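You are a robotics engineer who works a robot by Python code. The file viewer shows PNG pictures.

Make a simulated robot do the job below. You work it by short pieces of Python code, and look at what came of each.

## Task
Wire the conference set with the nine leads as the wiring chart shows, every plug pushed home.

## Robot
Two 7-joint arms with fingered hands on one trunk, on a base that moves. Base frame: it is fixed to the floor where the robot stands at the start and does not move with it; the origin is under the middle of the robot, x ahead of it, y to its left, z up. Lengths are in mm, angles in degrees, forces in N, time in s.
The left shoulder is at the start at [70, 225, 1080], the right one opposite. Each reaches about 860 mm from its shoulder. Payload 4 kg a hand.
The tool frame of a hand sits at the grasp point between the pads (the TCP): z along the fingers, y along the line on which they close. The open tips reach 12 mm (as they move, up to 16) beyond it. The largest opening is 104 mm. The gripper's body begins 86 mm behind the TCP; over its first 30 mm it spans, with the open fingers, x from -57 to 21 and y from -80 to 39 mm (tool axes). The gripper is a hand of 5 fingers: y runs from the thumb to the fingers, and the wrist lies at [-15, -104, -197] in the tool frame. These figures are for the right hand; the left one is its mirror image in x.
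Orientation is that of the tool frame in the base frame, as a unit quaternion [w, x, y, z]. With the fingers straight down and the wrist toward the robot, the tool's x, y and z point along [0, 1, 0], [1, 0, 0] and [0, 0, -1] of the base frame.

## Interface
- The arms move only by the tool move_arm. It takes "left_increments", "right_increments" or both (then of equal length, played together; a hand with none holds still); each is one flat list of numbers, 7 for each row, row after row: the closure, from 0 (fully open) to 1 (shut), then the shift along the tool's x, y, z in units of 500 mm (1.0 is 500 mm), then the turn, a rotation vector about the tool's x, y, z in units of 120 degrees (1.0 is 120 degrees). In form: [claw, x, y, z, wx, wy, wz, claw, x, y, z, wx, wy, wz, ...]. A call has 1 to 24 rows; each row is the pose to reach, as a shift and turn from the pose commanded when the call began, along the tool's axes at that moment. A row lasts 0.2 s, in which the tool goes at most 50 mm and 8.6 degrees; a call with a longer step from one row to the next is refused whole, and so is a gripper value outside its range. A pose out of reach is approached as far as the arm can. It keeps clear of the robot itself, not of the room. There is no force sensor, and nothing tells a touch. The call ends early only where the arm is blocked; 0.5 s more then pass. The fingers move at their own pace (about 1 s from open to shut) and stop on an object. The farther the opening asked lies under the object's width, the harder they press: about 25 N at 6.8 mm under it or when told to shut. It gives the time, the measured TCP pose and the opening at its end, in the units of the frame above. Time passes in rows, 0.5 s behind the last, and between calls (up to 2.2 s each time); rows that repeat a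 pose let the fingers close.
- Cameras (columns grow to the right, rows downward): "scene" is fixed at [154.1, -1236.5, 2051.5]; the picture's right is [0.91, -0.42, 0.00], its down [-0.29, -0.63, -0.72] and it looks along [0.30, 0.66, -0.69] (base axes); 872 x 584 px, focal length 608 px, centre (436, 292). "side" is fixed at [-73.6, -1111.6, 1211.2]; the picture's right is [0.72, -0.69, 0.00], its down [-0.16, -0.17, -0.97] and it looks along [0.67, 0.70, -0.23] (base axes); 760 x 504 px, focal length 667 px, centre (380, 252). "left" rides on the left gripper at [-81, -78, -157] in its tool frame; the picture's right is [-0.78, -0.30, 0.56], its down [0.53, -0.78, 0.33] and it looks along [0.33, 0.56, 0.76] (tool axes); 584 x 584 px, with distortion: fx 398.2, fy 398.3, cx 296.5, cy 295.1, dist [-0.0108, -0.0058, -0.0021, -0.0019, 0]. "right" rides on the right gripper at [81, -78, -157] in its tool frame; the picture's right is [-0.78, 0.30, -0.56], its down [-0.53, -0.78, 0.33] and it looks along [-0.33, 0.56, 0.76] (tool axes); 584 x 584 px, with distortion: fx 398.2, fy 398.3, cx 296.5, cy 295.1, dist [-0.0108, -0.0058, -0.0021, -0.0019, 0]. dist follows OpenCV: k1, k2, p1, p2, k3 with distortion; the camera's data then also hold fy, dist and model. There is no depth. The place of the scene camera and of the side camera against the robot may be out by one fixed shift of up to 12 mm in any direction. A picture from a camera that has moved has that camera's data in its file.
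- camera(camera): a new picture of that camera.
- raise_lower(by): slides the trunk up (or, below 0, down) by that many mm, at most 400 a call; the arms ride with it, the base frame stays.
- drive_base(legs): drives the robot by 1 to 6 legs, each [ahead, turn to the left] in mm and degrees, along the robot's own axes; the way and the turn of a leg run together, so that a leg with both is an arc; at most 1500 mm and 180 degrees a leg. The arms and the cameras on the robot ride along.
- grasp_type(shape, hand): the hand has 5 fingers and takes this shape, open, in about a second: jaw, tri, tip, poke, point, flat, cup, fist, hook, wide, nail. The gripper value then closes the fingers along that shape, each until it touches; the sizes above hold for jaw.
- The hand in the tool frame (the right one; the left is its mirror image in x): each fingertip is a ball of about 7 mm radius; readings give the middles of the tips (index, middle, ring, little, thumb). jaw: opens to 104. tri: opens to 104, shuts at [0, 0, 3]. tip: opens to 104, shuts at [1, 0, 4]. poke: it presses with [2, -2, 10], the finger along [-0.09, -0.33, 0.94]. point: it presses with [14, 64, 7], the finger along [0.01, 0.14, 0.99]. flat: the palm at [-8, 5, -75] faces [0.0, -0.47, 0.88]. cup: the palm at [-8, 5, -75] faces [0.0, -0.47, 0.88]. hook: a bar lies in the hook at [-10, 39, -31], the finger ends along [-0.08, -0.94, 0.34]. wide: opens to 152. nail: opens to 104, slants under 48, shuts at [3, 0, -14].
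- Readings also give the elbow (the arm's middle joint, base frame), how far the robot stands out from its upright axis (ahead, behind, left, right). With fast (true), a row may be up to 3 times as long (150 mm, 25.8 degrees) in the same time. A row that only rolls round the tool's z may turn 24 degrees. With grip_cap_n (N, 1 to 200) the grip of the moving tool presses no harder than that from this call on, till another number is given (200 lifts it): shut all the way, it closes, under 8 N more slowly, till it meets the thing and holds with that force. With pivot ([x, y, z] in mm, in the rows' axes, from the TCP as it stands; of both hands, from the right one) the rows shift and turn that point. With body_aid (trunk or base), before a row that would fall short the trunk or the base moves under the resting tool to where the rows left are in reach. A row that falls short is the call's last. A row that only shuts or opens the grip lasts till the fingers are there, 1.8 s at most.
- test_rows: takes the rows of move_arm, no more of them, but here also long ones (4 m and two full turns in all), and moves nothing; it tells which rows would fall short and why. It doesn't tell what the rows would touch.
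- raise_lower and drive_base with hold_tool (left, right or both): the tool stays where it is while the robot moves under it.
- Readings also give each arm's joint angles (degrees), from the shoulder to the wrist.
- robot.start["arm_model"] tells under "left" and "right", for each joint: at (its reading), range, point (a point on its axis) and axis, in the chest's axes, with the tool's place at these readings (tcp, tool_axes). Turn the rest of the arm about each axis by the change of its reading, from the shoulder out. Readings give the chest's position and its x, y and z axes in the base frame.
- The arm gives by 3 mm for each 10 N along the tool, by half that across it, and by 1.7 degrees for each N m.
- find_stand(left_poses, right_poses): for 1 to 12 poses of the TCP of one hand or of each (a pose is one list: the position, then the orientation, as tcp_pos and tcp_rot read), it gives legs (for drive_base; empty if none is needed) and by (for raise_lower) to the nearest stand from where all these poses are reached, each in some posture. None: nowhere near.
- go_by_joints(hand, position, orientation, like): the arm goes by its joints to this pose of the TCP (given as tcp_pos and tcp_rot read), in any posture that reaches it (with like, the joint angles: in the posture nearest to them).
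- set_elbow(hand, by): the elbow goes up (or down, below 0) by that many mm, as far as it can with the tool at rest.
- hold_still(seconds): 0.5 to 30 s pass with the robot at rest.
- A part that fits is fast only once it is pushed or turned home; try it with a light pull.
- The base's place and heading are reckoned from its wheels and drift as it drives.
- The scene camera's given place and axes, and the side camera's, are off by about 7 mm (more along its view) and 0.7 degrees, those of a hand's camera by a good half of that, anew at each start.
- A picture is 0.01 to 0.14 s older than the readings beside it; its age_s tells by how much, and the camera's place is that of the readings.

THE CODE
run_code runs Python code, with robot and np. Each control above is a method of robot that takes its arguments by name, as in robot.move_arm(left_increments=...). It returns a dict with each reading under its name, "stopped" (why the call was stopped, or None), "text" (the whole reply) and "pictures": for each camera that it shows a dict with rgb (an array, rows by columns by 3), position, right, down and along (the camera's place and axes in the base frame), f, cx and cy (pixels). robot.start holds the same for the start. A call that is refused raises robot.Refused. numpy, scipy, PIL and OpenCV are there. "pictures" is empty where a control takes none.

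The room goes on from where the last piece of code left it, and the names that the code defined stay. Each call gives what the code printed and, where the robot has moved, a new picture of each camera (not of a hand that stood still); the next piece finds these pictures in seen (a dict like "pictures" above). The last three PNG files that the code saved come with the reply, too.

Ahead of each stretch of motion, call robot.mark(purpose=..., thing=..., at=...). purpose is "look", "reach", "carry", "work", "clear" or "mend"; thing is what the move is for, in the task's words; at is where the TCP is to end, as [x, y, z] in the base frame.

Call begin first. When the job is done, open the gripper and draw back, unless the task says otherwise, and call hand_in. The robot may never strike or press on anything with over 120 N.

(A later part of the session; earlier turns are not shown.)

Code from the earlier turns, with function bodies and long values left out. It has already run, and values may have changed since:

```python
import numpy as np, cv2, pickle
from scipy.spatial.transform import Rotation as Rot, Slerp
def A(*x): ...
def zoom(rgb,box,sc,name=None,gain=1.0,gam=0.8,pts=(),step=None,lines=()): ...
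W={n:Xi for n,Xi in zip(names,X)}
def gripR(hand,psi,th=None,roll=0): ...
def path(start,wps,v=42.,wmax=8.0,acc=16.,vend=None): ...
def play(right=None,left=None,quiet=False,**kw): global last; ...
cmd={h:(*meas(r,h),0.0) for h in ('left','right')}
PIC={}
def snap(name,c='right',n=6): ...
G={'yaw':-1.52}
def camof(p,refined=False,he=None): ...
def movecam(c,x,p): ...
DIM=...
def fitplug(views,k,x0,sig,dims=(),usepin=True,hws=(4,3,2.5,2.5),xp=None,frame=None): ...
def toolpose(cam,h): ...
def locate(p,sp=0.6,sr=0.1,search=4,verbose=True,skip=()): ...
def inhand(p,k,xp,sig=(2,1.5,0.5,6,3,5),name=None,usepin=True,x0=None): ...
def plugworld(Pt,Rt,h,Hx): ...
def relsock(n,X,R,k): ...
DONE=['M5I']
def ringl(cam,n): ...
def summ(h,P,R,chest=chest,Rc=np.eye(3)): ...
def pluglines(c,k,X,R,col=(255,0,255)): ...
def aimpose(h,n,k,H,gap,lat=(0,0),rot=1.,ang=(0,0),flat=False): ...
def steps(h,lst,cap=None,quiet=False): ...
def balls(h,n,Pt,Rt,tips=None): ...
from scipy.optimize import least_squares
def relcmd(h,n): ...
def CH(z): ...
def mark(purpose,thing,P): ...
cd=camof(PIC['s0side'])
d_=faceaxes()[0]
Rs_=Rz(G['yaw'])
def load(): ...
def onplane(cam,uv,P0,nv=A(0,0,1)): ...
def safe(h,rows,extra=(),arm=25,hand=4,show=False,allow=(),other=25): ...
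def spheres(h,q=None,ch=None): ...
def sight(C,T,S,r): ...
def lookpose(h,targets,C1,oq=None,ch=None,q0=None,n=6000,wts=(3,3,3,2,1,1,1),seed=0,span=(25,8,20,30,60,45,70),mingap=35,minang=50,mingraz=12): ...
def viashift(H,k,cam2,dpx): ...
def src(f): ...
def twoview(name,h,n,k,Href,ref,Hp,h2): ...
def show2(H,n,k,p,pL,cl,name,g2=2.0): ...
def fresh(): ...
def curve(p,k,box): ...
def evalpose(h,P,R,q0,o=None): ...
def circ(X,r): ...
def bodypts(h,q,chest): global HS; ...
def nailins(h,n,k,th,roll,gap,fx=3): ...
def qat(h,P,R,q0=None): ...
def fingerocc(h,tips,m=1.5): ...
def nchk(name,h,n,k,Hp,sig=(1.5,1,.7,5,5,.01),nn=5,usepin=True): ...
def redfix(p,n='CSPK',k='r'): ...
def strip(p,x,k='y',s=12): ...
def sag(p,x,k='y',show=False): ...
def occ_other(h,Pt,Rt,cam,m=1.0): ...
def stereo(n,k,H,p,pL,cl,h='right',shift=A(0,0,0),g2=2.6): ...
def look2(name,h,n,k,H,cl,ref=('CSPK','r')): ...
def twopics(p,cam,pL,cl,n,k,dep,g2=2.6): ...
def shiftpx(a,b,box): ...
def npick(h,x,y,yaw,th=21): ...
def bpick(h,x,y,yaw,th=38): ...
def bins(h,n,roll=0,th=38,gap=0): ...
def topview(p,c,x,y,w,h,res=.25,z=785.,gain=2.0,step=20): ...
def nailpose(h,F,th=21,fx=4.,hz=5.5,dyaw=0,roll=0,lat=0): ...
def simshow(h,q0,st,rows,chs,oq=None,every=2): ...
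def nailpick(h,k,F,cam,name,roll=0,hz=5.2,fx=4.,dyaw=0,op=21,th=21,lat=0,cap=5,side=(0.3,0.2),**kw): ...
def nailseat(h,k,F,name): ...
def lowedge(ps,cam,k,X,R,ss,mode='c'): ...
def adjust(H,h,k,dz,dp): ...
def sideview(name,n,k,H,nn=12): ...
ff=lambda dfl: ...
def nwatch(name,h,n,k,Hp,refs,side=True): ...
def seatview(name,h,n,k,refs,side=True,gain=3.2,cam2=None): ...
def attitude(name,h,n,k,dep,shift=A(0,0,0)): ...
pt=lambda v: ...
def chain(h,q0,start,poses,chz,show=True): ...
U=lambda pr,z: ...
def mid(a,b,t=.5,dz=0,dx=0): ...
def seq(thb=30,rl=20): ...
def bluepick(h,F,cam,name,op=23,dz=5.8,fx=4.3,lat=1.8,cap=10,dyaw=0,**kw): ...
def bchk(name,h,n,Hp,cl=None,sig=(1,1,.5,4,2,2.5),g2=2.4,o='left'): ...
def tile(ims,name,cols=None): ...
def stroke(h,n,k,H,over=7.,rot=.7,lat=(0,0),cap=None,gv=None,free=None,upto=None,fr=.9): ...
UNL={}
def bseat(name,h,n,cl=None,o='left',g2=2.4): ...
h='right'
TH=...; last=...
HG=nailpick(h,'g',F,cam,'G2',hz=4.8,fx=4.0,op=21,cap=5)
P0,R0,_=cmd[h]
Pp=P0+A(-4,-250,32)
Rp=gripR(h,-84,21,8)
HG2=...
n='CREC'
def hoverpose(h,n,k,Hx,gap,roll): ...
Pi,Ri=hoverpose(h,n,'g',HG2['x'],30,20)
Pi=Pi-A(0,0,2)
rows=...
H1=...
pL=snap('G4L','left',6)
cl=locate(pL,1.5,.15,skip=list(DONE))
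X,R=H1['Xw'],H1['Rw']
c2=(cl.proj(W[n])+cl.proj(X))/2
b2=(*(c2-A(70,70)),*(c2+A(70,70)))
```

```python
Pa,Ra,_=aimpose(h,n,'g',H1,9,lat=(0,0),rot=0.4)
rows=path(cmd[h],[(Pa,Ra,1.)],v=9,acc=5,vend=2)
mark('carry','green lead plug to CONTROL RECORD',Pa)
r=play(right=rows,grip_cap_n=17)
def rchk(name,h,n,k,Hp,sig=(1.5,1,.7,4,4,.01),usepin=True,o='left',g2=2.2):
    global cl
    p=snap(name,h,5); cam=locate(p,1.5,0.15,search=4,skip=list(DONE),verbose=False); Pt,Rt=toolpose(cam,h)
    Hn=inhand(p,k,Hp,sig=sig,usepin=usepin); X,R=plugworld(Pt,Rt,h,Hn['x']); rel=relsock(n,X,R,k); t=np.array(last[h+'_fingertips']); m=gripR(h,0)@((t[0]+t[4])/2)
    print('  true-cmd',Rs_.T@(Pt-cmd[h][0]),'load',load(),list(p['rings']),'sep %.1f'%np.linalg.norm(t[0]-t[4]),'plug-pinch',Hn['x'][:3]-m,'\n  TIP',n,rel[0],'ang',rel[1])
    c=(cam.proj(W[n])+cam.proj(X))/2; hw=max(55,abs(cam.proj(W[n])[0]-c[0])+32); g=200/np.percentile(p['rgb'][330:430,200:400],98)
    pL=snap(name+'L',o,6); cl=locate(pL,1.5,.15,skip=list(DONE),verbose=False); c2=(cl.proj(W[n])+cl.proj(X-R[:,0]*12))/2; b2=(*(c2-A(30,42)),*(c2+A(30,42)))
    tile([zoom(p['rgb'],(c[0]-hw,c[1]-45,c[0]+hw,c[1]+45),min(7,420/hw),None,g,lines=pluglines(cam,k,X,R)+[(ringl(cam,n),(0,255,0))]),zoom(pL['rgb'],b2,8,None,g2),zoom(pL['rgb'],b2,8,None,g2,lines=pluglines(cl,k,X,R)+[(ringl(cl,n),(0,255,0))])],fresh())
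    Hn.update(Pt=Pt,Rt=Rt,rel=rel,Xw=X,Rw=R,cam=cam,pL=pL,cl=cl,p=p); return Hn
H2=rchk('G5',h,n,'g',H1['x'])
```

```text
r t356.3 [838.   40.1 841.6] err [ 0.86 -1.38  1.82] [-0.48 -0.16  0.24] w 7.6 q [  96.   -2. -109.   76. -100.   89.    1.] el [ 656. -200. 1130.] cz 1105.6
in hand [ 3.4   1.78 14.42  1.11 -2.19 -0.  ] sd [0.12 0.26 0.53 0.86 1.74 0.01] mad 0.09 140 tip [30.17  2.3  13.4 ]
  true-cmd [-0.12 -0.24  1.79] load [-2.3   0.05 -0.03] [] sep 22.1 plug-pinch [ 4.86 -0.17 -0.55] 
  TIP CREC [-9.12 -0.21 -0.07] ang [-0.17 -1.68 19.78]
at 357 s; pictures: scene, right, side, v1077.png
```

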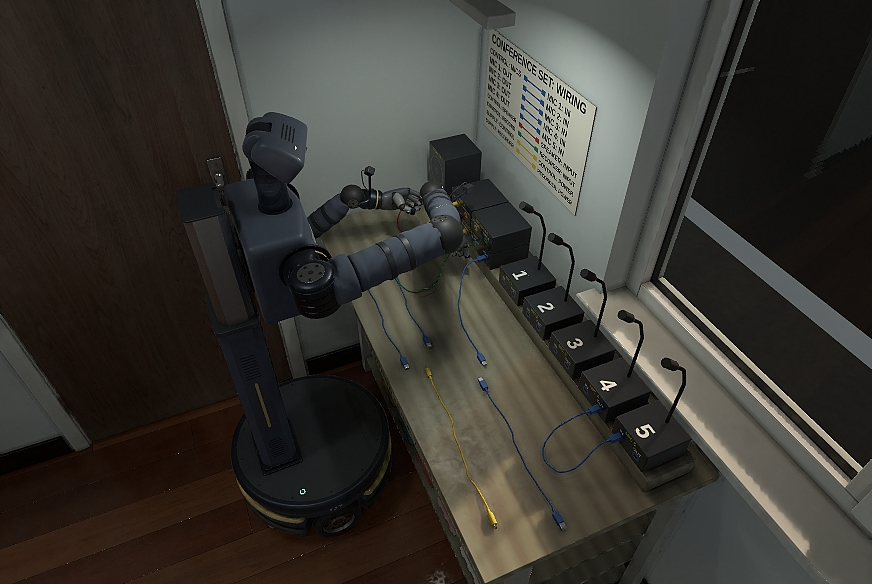

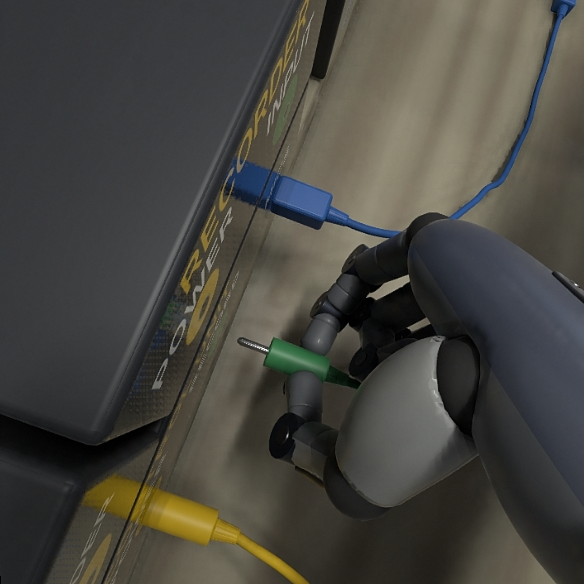

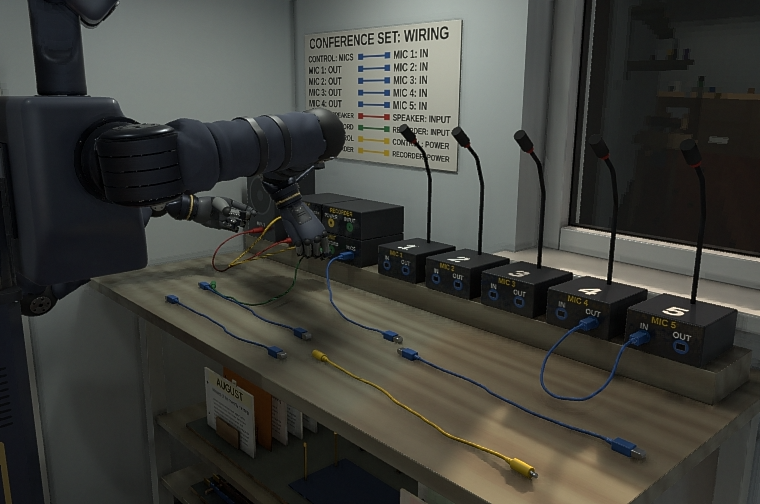

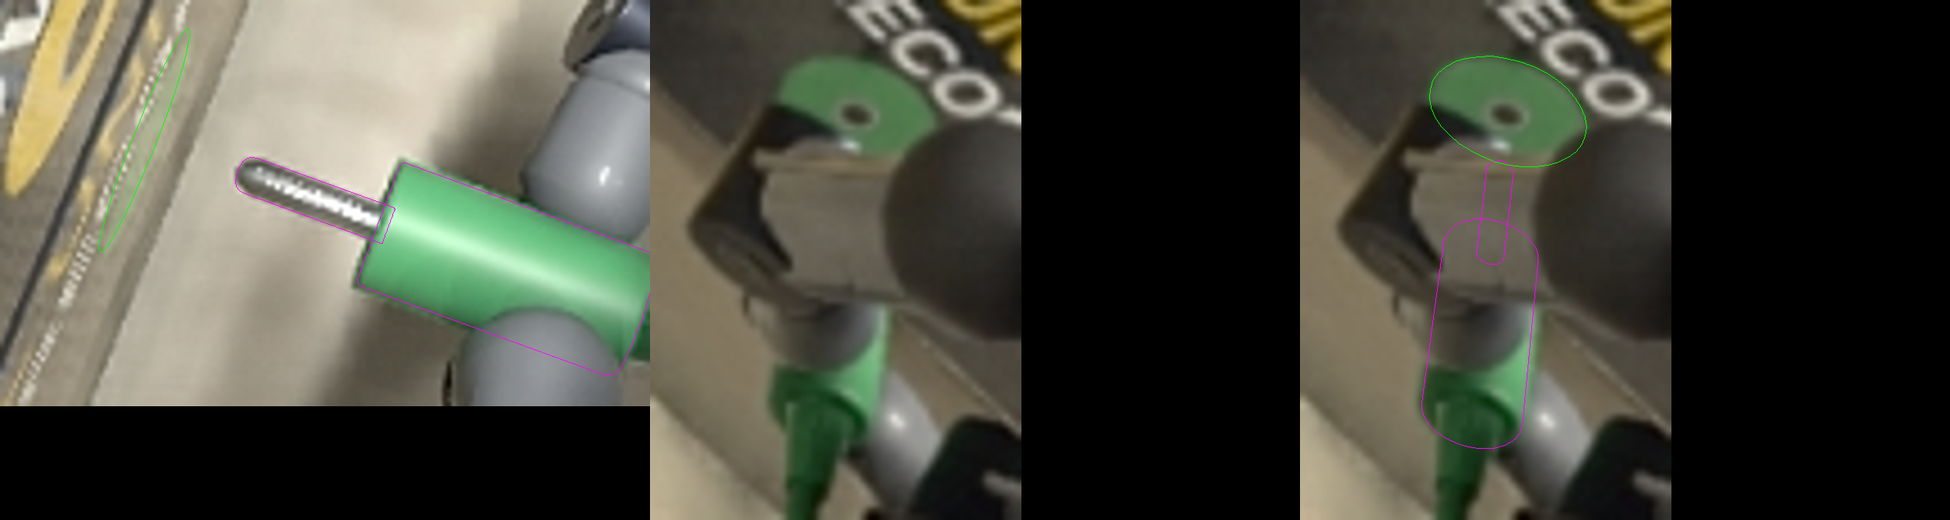

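```python
KOF={'CMIC':'b','CP':'y','CSPK':'r','SUPC':'y','SPK':'r','M5I':'b','M4O':'b','CREC':'g','RECI':'g','RECP':'y','SUPR':'y','M1I':'b','M1O':'b','M2I':'b','M2O':'b','M3I':'b','M3O':'b','M4I':'b'}
SEAT={}
def seenplug(p,cam,m):
    k=KOF[m]; Xr=SEAT.get(m,W[m]-d_*DIM[k]['L']); u=cam.proj(Xr)
    if not (25<u[0]<559 and 20<u[1]<564) or (Xr-cam.C)@cam.R[:,2]<50: return None
    hh=p['h']; occ=fingerocc(hh,np.array(p['r'][hh+'_fingertips']))
    try: Fr=fitplug([(p,cam,occ)],k,np.r_[Xr,G['yaw'],0,0],(2,2,.01,.5,.5,.01),usepin=False,hws=(3.5,2.5,2))
    except Exception as e: return None
    return Fr
def calib(p,ms):
    cam=camof(p,True)
    for m in ms:
        SEAT.pop(m,None); Fr=seenplug(p,cam,m)
        if Fr is not None: print('  seat',m,Rs_.T@(Fr['X']-W[m]+d_*DIM[KOF[m]]['L']),'mad %.2f'%Fr['mad']); SEAT[m]=Fr['X'].copy()
def locate2(p,ms,sp=1.5,sr=.15,skip=(),verbose=True):
    cam=locate(p,sp,sr,search=4,skip=list(DONE)+list(skip),verbose=False); X=[W[m] for m in p['rings']]; uv=[p['rings'][m]['uv'] for m in p['rings']]; sg=[.2 if p['rings'][m]['n']>62 else .45 for m in p['rings']]; nms=list(p['rings'])
    for m in ms:
        Fr=seenplug(p,cam,m)
        if Fr is not None and Fr['mad']<.25: X.append(SEAT.get(m,W[m]-d_*DIM[KOF[m]]['L'])); uv.append(cam.proj(Fr['X'])); sg.append(.25 if m in SEAT else .5); nms.append('*'+m)
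    if X:
        X=np.array(X); uv=np.array(uv); sg=np.array(sg)[:,None]
        so=least_squares(lambda x:np.r_[((movecam(camof(p),x,p).proj(X)-uv)/sg).ravel(),x/np.r_[[sp]*3,[sr]*3]],p['dpose'],loss='soft_l1',f_scale=2); p['dpose']=so.x; cam=camof(p,True)
        if verbose: print('  fix',np.round(p['dpose'],2),{m:np.round(u-cam.proj(x),1).tolist() for m,u,x in zip(nms,uv,X)})
    return cam
calib(PIC['G4'],['CMIC','CP'])
def rchk(name,h,n,k,Hp,refs=(),sig=(1.5,1,.7,4,4,.01),usepin=True,o='left',g2=2.2,new=True):
    global cl
    p=snap(name,h,5) if new else PIC[name]; cam=locate2(p,refs); Pt,Rt=toolpose(cam,h)
    Hn=inhand(p,k,Hp,sig=sig,usepin=usepin); X,R=plugworld(Pt,Rt,h,Hn['x']); rel=relsock(n,X,R,k); t=np.array(last[h+'_fingertips']); m=gripR(h,0)@((t[0]+t[4])/2)
    print('  true-cmd',Rs_.T@(Pt-cmd[h][0]),'load',load(),'sep %.1f'%np.linalg.norm(t[0]-t[4]),'plug-pinch',Hn['x'][:3]-m,'\n  TIP',n,rel[0],'ang',rel[1])
    c=(cam.proj(W[n])+cam.proj(X))/2; hw=max(55,abs(cam.proj(W[n])[0]-c[0])+32); g=200/np.percentile(p['rgb'][330:430,200:400],98)
    ims=[zoom(p['rgb'],(c[0]-hw,c[1]-45,c[0]+hw,c[1]+45),min(7,420/hw),None,g,lines=pluglines(cam,k,X,R)+[(ringl(cam,n),(0,255,0))])]
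    Hn.update(Pt=Pt,Rt=Rt,rel=rel,Xw=X,Rw=R,cam=cam,p=p)
    if o:
        pL=snap(name+'L',o,6) if new else PIC[name+'L']; cl=locate(pL,1.5,.15,skip=list(DONE),verbose=False); c2=(cl.proj(W[n])+cl.proj(X-R[:,0]*12))/2; b2=(*(c2-A(30,42)),*(c2+A(30,42)))
        ims+=[zoom(pL['rgb'],b2,8,None,g2),zoom(pL['rgb'],b2,8,None,g2,lines=pluglines(cl,k,X,R)+[(ringl(cl,n),(0,255,0))])]; Hn.update(pL=pL,cl=cl)
    tile(ims,fresh()); return Hn
H2=rchk('G5',h,n,'g',H1['x'],refs=['CMIC','CP'],new=False)
```

```text
seat CMIC [-0.33 -0.21  0.  ] mad 0.03
  seat CP [-0.08  0.15  0.  ] mad 0.22
  fix [ 0.61 -0.42 -0.    0.    0.   -0.06] {'*CMIC': [-0.0, -0.0], '*CP': [0.0, 0.0]}
in hand [ 3.4   1.78 14.42  1.11 -2.19 -0.  ] sd [0.12 0.26 0.53 0.86 1.74 0.01] mad 0.09 140 tip [30.17  2.3  13.4 ]
  true-cmd [ 0.51 -0.64  1.78] load [-2.3   0.05 -0.03] sep 22.1 plug-pinch [ 4.86 -0.17 -0.55] 
  TIP CREC [-8.49 -0.64 -0.07] ang [-0.24 -1.68 19.78]
at 357 s; pictures: v1078.png
```

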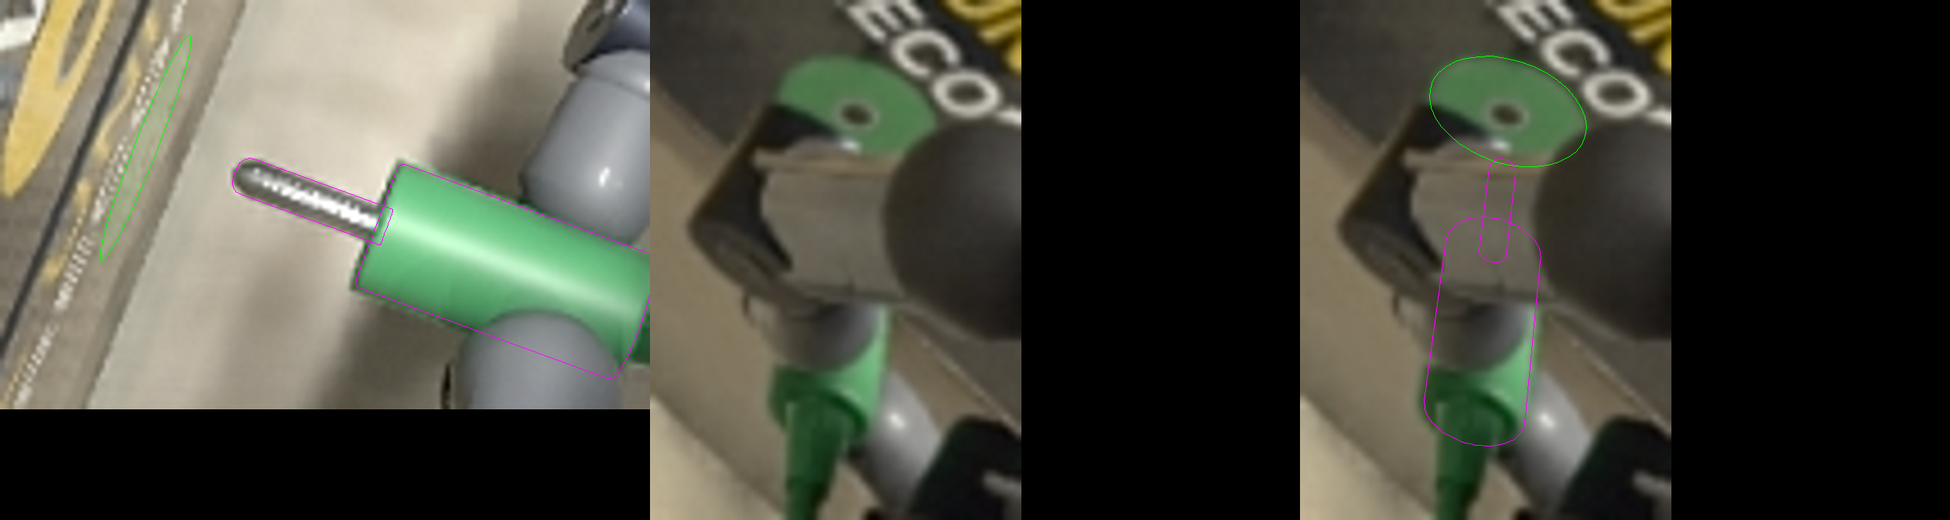

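```python
mark('work','green lead plug into CONTROL RECORD',cmd[h][0]+d_*22.5)
r=steps(h,[(4.0,0.4,-0.1),(8.0,0.5,-0.1),(12.5,0.5,-0.1)])
H3=rchk('G6',h,n,'g',H2['x'],refs=['CMIC','CP'],sig=(2,1,.3,4,1,.01),usepin=False)
```

```text
r t357.7 [850.7  40.6 842.2] err [ 1.05 -1.03  2.52] [-0.48 -0.16  0.24] w 7.6 q [  94.   -2. -106.   72. -102.   90.   -1.] el [ 656. -193. 1123.] cz 1105.9
  fix [-0.42  0.54 -0.97 -0.    0.   -0.08] {'*CMIC': [-0.0, -0.0], '*CP': [0.0, 0.0]}
in hand [ 3.09  1.71 14.43 -0.31 -2.11 -0.  ] sd [0.09 0.15 0.28 0.63 0.86 0.01] mad 0.06 83 tip [29.88  1.57 13.44]
  true-cmd [ 0.23 -0.06  1.82] load [-2.87 -2.82 -0.03] sep 22.6 plug-pinch [ 4.42 -0.44 -0.76] 
  TIP CREC [ 3.38 -0.24 -0.3 ] ang [-1.65 -2.   19.66]
at 358 s; pictures: scene, right, side, v1079.png
```

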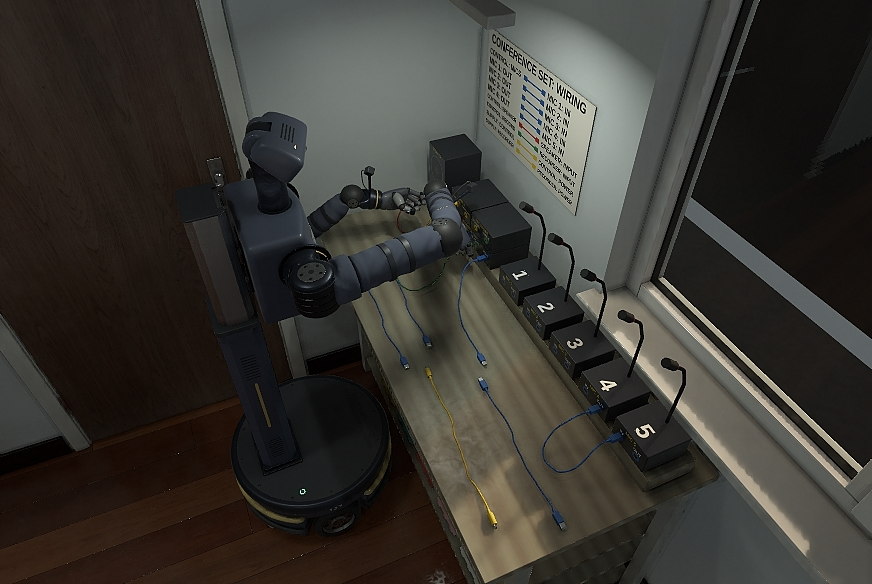

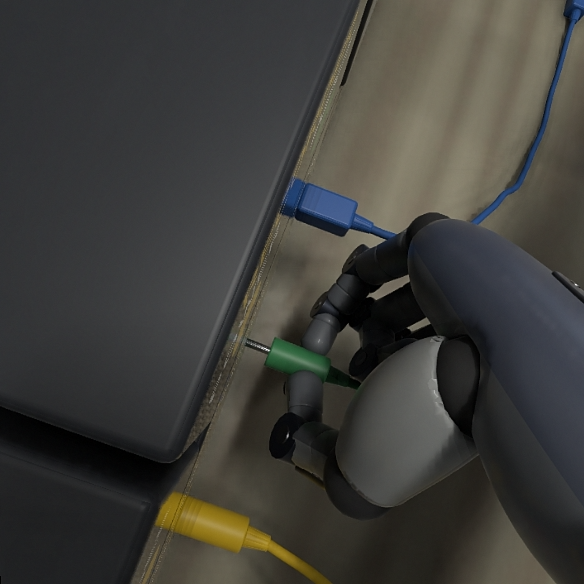

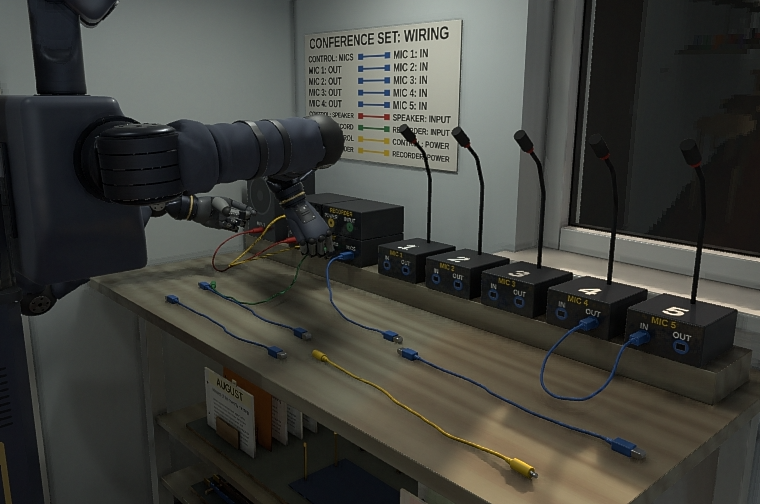

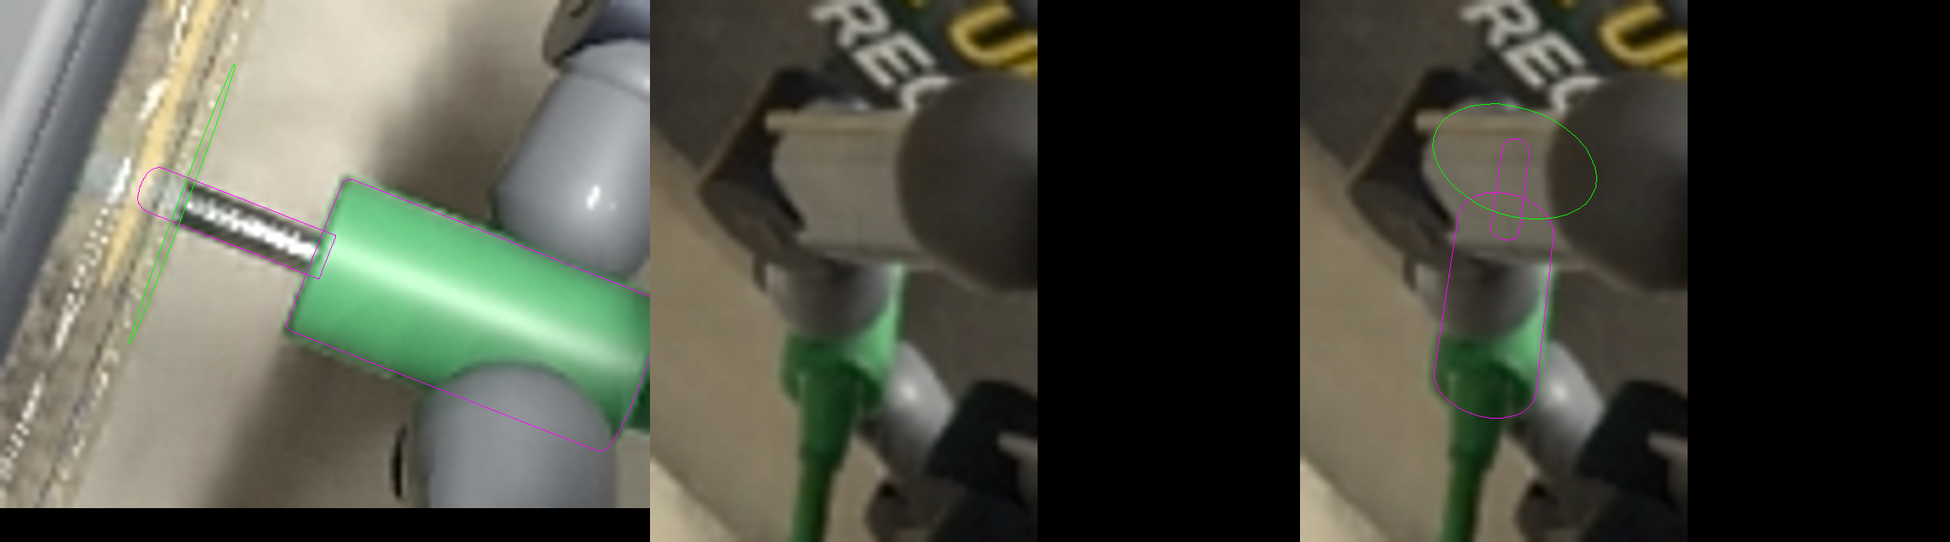

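```python
UNL[n]=relcmd(h,n)+A(10.6,-0.6,-0.5)
r=steps(h,[(2.5,-0.6,-0.5),(6.5,-0.9,-0.8),(10.5,-1.2,-1.1),(13.8,-1.6,-1.5),(16.3,-1.9,-1.7)],cap=21)
def rseat(name,h,n,k,refs,o='left',g2=2.2,new=True):
    global cl
    p=snap(name,h,5) if new else PIC[name]; cam=locate2(p,refs,skip=[n]); Pt,Rt=toolpose(cam,h); b=balls(h,n,Pt,Rt); X=W[n]-d_*DIM[k]['L']
    print('  true-cmd',Rs_.T@(Pt-cmd[h][0]),'cmd',relcmd(h,n),'load',load(),'pinch',(b[0]+b[1])/2,np.round(last[h+'_joint angles']),last[h+'_fingertips'][0],last[h+'_fingertips'][4])
    c=cam.proj(X); g=200/np.percentile(p['rgb'][330:430,200:400],98); bx=(*(c-A(55,38)),*(c+A(50,38)))
    ims=[zoom(p['rgb'],bx,6.5,None,g),zoom(p['rgb'],bx,6.5,None,g,lines=pluglines(cam,k,X,Rs_)[:1]+[(ringl(cam,n),(0,255,0))])]
    if o:
        pL=snap(name+'L',o,6) if new else PIC[name+'L']; cl=locate(pL,1.5,.15,skip=list(DONE)+[n],verbose=False); c2=cl.proj(X); b2=(*(c2-A(40,30)),*(c2+A(40,34)))
        ims+=[zoom(pL['rgb'],b2,8,None,g2),zoom(pL['rgb'],b2,8,None,g2,lines=pluglines(cl,k,X,Rs_)[:1]+[(ringl(cl,n),(0,255,0))])]
    tile(ims,fresh(),cols=2); return cam,Pt,Rt
cam,Pt,Rt=rseat('G7',h,n,'g',['CMIC','CP'])
```

```text
r t359.2 [862.1  39.  840.7] err [-3.79 -0.27  2.72] [-0.47 -0.05  0.26] w 7.5 q [  89.   -2. -100.   69. -109.   94.   -5.] el [ 658. -198. 1095.] cz 1104.2
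  fix [ 0.46 -1.    0.03 -0.01  0.   -0.08] {'*CMIC': [-0.0, -0.0], '*CP': [0.0, 0.0]}
  true-cmd [-4.2   1.35  2.45] cmd [-10.27   2.03 -17.05] load [-3.45 -7.98  1.11] pinch [-17.28   0.28   0.62] [  89.   -2. -100.   69. -109.   94.   -5.] [4.0, 8.4, -14.5] [2.0, -12.6, -16.2]
at 359 s; pictures: scene, right, side, v1080.png
```

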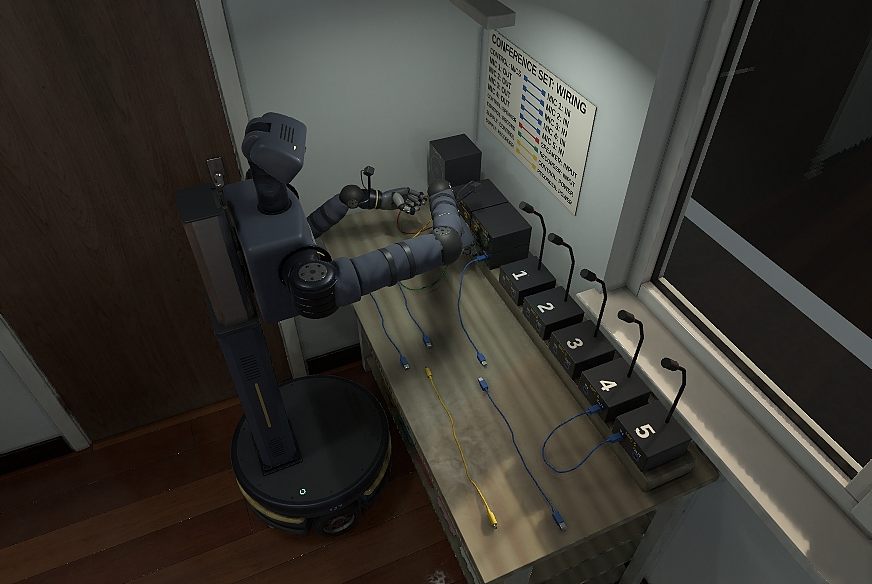

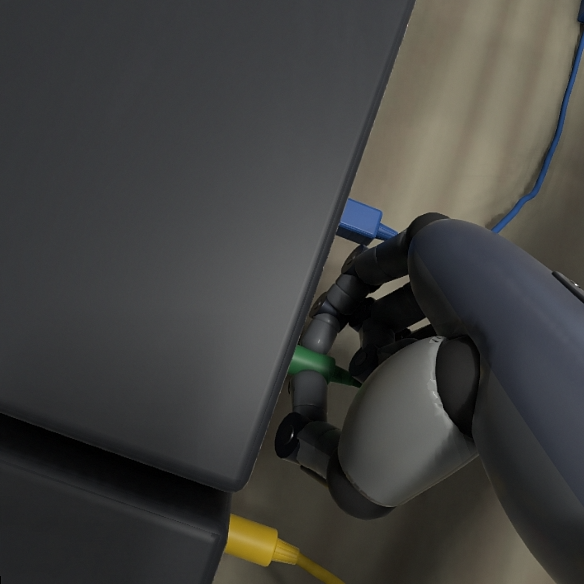

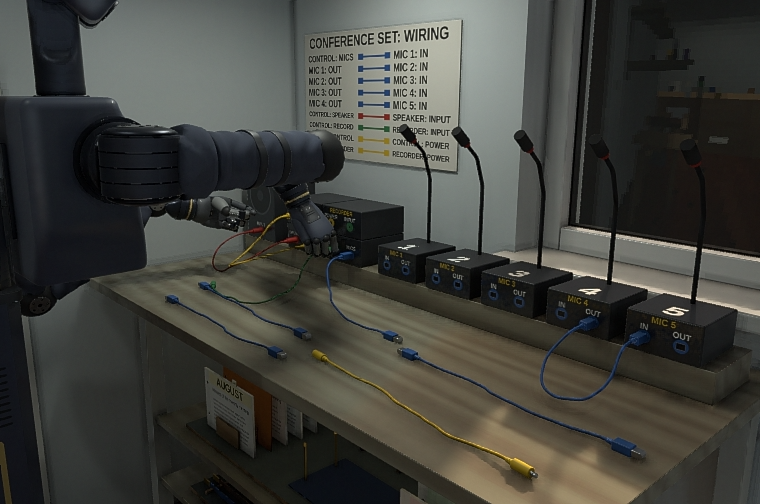

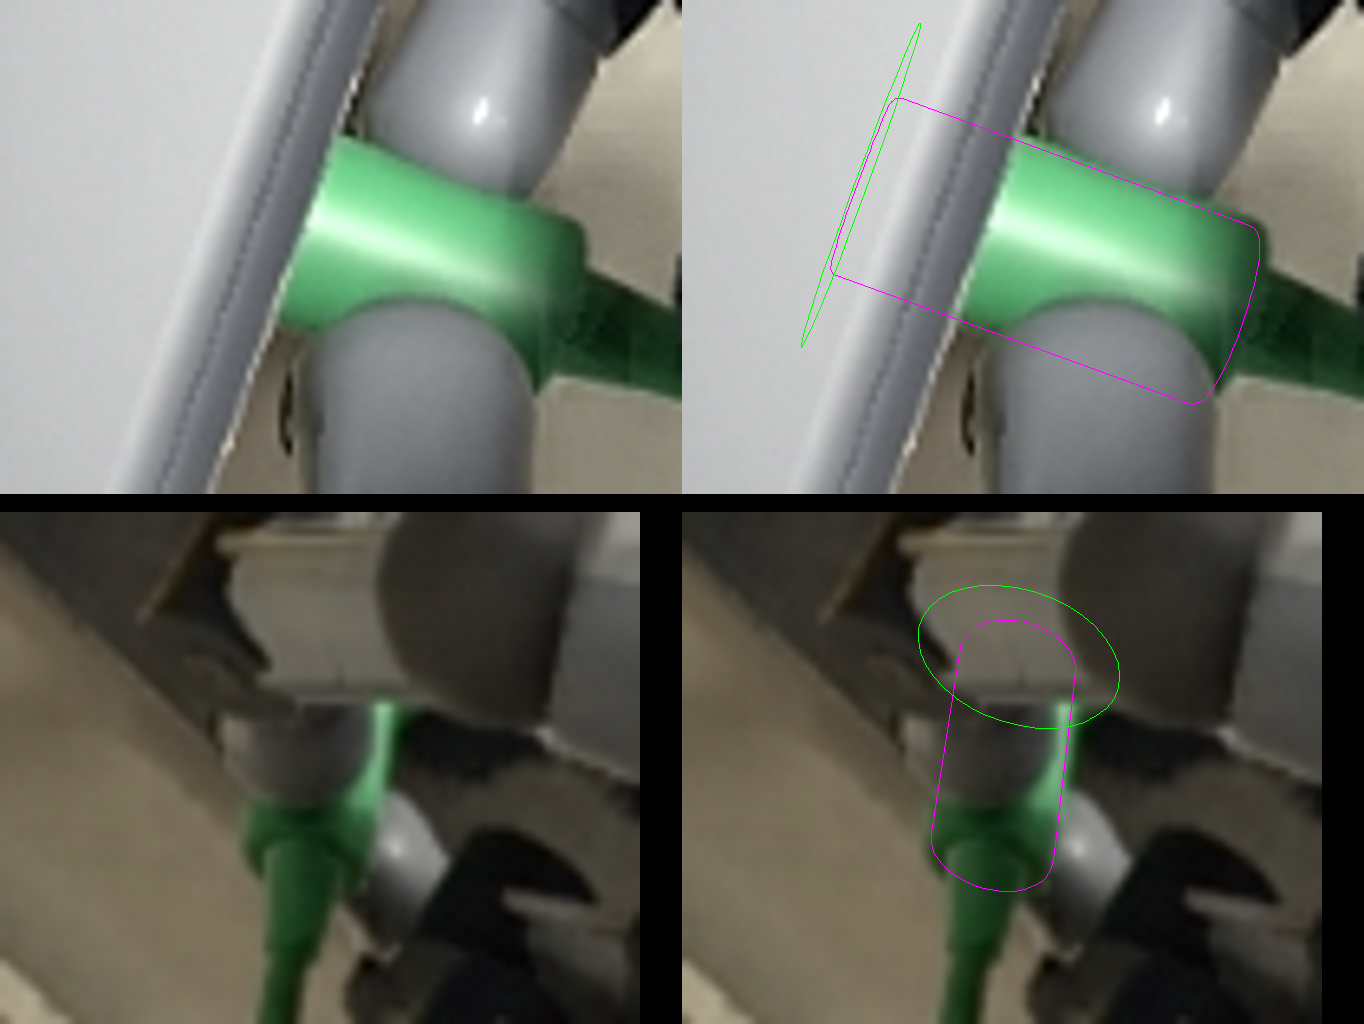

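```python
r=steps(h,[(2.5,-0.6,-0.3)],cap=24)
cam,Pt,Rt=rseat('G8',h,n,'g',['CMIC','CP'])
def rearshift(a,b,pts):
    pass
import cv2
def track(pa,pb,uv,half=9):
    ga=cv2.cvtColor(pa['rgb'].astype(np.float32),cv2.COLOR_RGB2GRAY); gb=cv2.cvtColor(pb['rgb'].astype(np.float32),cv2.COLOR_RGB2GRAY)
    from scipy.ndimage import map_coordinates
    yy,xx=np.mgrid[-half:half+1,-half:half+1]; ta=np.stack([map_coordinates(pa['rgb'][...,c].astype(float),[yy+uv[1],xx+uv[0]],order=1) for c in range(3)])
    def f(x):
        tb=np.stack([map_coordinates(pb['rgb'][...,c].astype(float),[yy+uv[1]+x[1],xx+uv[0]+x[0]],order=1) for c in range(3)]); return (tb*x[2]+x[3]-ta).ravel()
    best=min(([dx,dy,1,0] for dx in range(-4,5) for dy in range(-4,5)),key=lambda x:(f(x)**2).sum())
    return least_squares(f,best,diff_step=1e-2,x_scale=[1,1,.1,10]).x[:2]
pa,pb=PIC['G7L'],PIC['G8L']; ca=camof(pa,True)
print('boot',track(pa,pb,ca.proj(W[n]-d_*38),6),'CP boot',track(pa,pb,ca.proj(W['CP']-d_*30),10),'RECP',track(pa,pb,ca.proj(W['RECP']),14),'px/mm',ca.proj(W[n]-d_*37)-ca.proj(W[n]-d_*38))
```

```text
r t359.8 [862.4  40.2 840.5] err [-5.97  1.6   2.82] [-0.4  -0.09  0.51] w 7.5 q [  89.   -2. -100.   68. -109.   94.   -6.] el [ 656. -195. 1095.] cz 1104.0
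  fix [-0.06 -0.01 -0.33 -0.01  0.   -0.11] {'*CMIC': [-0.1, -0.0], '*CP': [0.0, 0.0]}
  true-cmd [-5.8   1.89  2.57] cmd [ -7.77   1.43 -17.35] load [ -3.45 -12.56   1.11] pinch [-16.39   0.21   0.44] [  89.   -2. -100.   68. -109.   94.   -6.] [4.0, 8.4, -14.5] [2.0, -12.6, -16.2]
boot [-0.73 -0.72] CP boot [-0.41 -0.32] RECP [-0.61 -0.43] px/mm [ 0.15 -1.08]
at 360 s; pictures: scene, side, v1081.png
```

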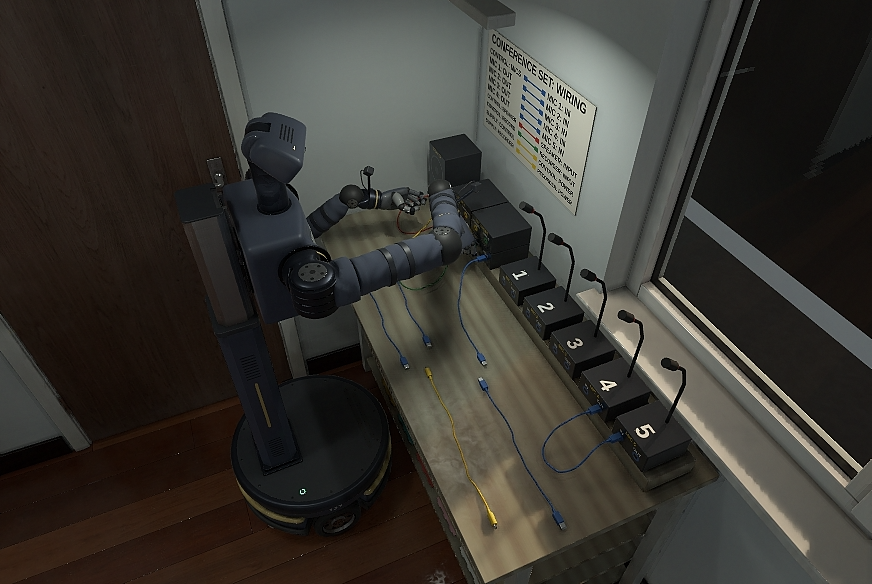

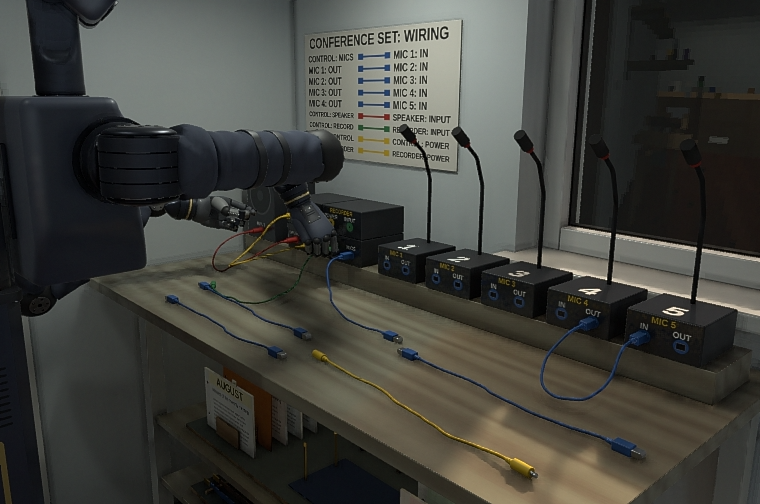

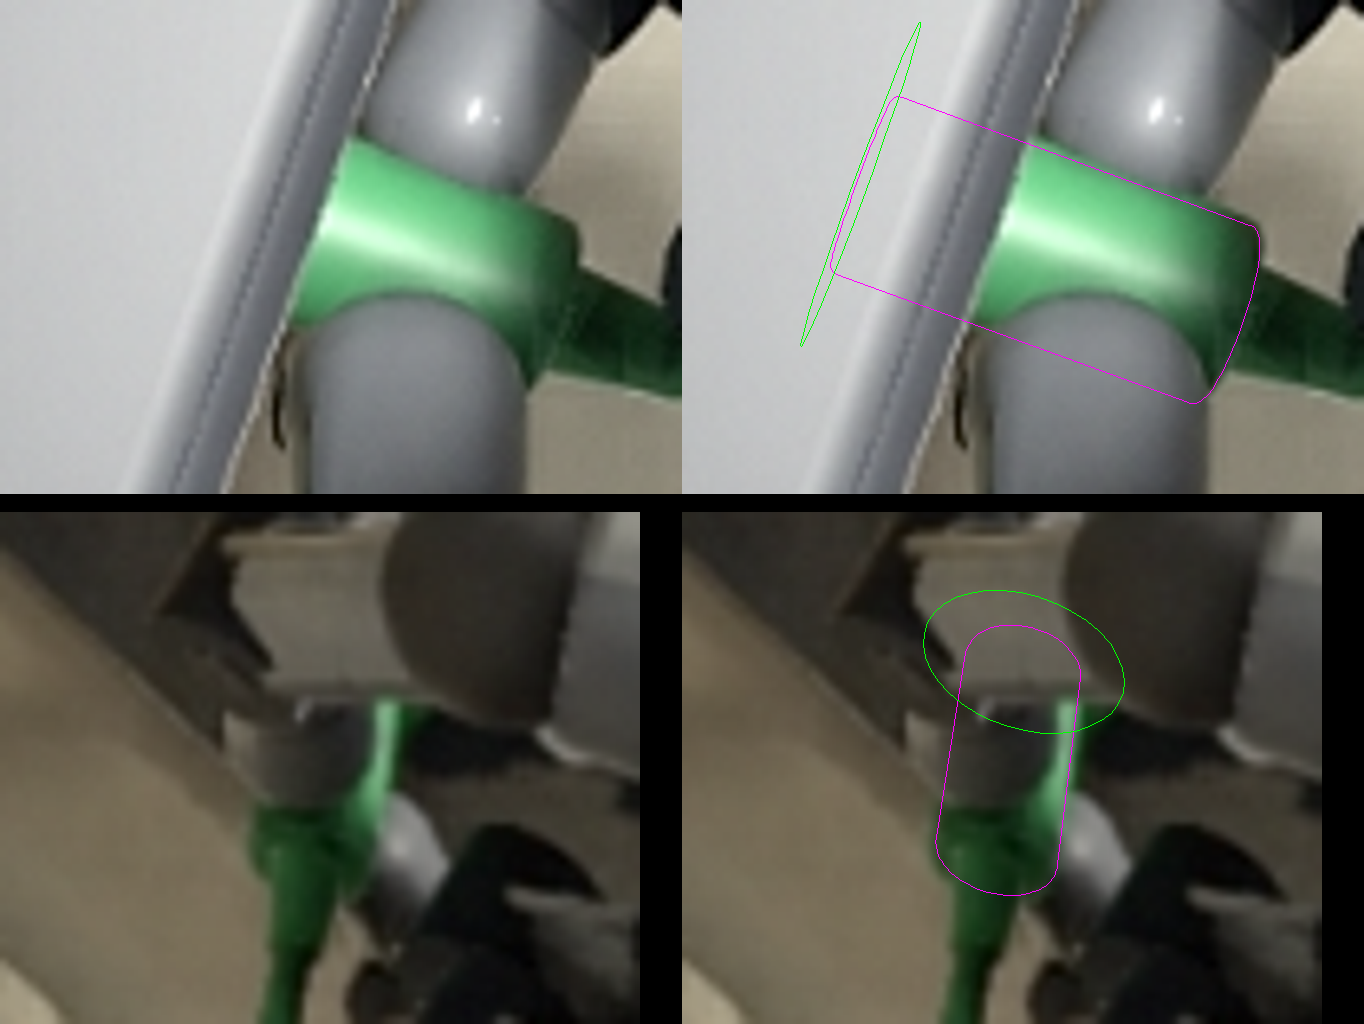

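```python
DONE.append('CREC')
ps=snap('G8s','side',10); pc=snap('G8c','scene',8)
tile([zoom(ps['rgb'],(150,240,350,350),6,None,2.2,step=20),zoom(pc['rgb'],(340,220,480,330),6,None,2.2,step=20)],fresh())
for uv in ((213,286),(205,286),(240,303),(280,298)): print(uv,onplane(cd,A(*uv),A(650,100,788)))
```

```text
(213, 286) [640.34 160.46 788.  ]
(205, 286) [627.5  172.46 788.  ]
(240, 303) [617.43  15.04 788.  ]
(280, 298) [696.39 -12.56 788.  ]
at 360 s; pictures: v1082.png
```

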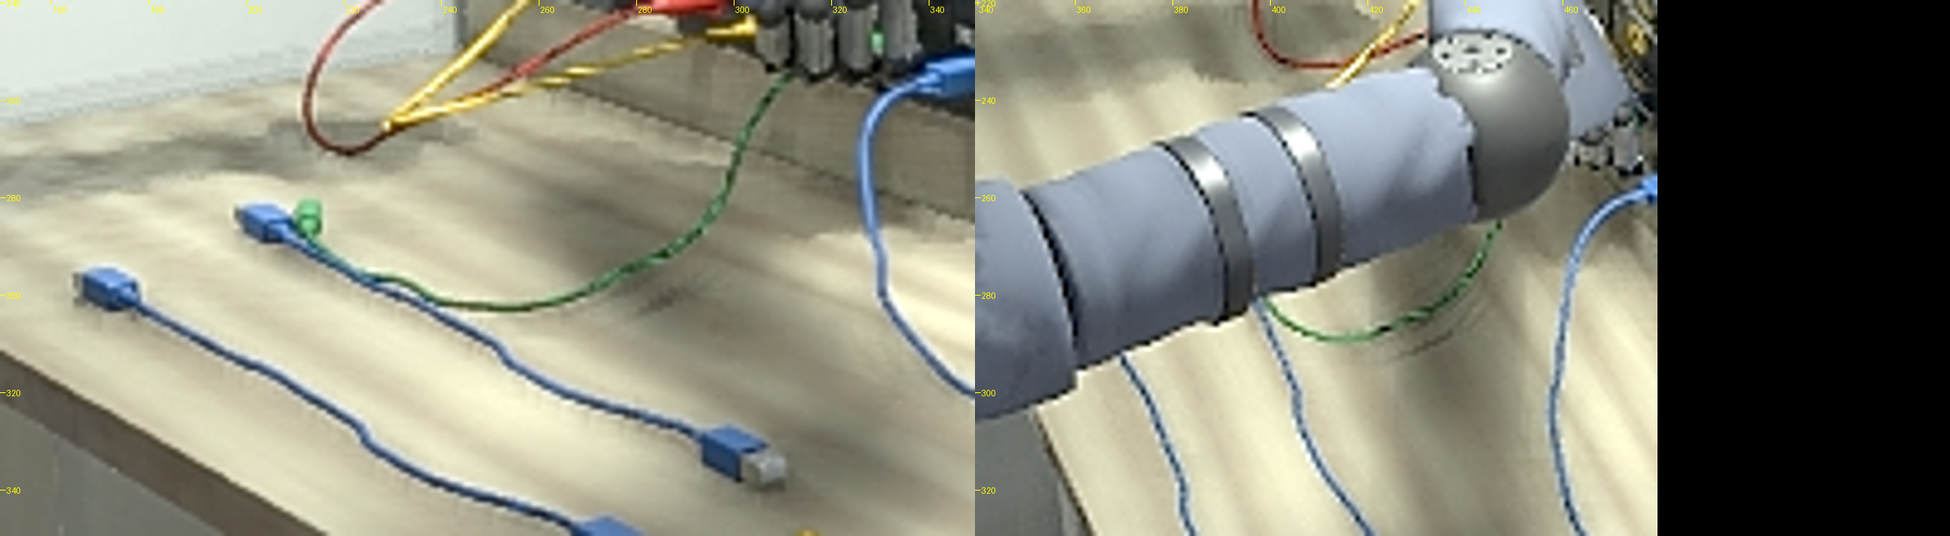

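```python
for k in ('h1','c3','i8','h2','j10'): print(k,{a:PIC[k]['r'].get(a) for a in ('robot x, y, heading','chest position','right_joint angles','right_elbow','right_tcp_pos')})
ch_=A(258.6,1,1105)
for nn_ in ('M1I','M1O','M2I','M2O','M3I','M3O','M4I'):
    print(nn_,summ(h,*bins(h,nn_,0,32,20),ch_),'||',summ(h,*bins(h,nn_,0,32,-12),ch_))
for nm,(x,y,yaw) in dict(B2b=(715,-330,-92),B3b=(600,-205,-94),B3a=(626,175,88),B4b=(515,-250,-92),B4a=(526,131,88),B5a=(669,-407,88),B5b=(645,-790,-92)).items():
    print(nm,summ(h,*bpick(h,x,y,yaw,32),ch_))
for x,y,yaw in ((558,-310,88),(643,163,60),(620,-230,-110),(600,-200,-120),(650,-200,-130),(560,-150,-135)): print((x,y,yaw),summ(h,*npick(h,x,y,yaw),ch_))
```

```text
h1 {'robot x, y, heading': [259.8, 0.8, 0.0], 'chest position': [259.0, 1.2, 1159.0], 'right_joint angles': [45.5, 3.8, -63.6, 88.2, 18.0, -59.7, 83.9], 'right_elbow': [570.6, -226.9, 935.3], 'right_tcp_pos': [805.4, 178.8, 851.9]}
c3 {'robot x, y, heading': [259.8, 0.8, 0.0], 'chest position': [259.0, 1.2, 1159.4], 'right_joint angles': [43.2, 3.7, -64.9, 78.8, 17.5, -49.0, 81.5], 'right_elbow': [560.2, -226.9, 925.6], 'right_tcp_pos': [823.1, 171.8, 796.6]}
i8 {'robot x, y, heading': [259.9, 0.7, 0.0], 'chest position': [258.9, -0.5, 1121.2], 'right_joint angles': [-57.4, 125.4, 1.7, 69.8, 57.3, -28.2, 154.1], 'right_elbow': [500.8, -495.3, 1205.6], 'right_tcp_pos': [836.2, -710.4, 862.3]}
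h2 {'robot x, y, heading': [259.8, 0.7, 0.0], 'chest position': [258.2, 0.2, 1122.7], 'right_joint angles': [-53.8, 68.1, 44.9, 93.6, -51.9, 67.8, 147.5], 'right_elbow': [245.0, -535.2, 1046.7], 'right_tcp_pos': [599.5, -458.4, 842.6]}
j10 {'robot x, y, heading': [259.7, 0.7, 0.0], 'chest position': [255.9, 0.5, 1120.4], 'right_joint angles': [24.9, 62.6, -17.1, 83.3, 23.6, -68.9, 116.1], 'right_elbow': [414.5, -519.3, 985.0], 'right_tcp_pos': [846.1, -626.4, 861.4]}
M1I pos -5..-5 100..145 | neg -5..-5 130..145 || pos -5..0 95..145 | neg -5..0
M1O pos -10..0 100..140 | neg -10..0 135..140 || pos -10..5 95..140 | neg -10..5
M2I pos -20..10 90..130 | neg -20..10 90..95 || pos -20..15 80..130 | neg -20..15 80..100
M2O pos -20..20 75..125 | neg -20..20 75..105 || pos -25..20 70..125 | neg -25..30 60..110
M3I pos -30..10 70..115 | neg -30..115 || pos -35..15 70..120 | neg -35..120
M3O pos -135..-130 -40..5 70..115 | neg -140..-130 -40..115 || pos -135..-125 -45..5 70..115 | neg -140..-125 -45..115
M4I pos -140..-110 -75..-5 65..110 | neg -150..110 || pos -140..-120 -85..-5 65..115 | neg -150..115
B2b pos 110..135 | neg 110..135
B3b pos 95..135 | neg 95..135
B3a pos -20..-10 90..135 | neg -20..120
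B4b pos 90..130 | neg 90..130
B4a pos -45..15 100..120 | neg -45..100
B5a pos -160..-100 0..0 | neg -160..-100 0..95
B5b pos -135..25 70..145 | neg -110..145
(558, -310, 88) pos -145..-105 0..15 60..85 150..165 | neg -145..-105 0..85 150..155
(643, 163, 60) pos 0..20 70..110 | neg 0..25 65..110
(620, -230, -110) pos 85..130 | neg 85..130
(600, -200, -120) pos 75..130 | neg 75..130
(650, -200, -130) pos 70..130 | neg 70..130
(560, -150, -135) pos 55..130 | neg 55..130
at 360 s; pictures: none, as the robot has not moved
```

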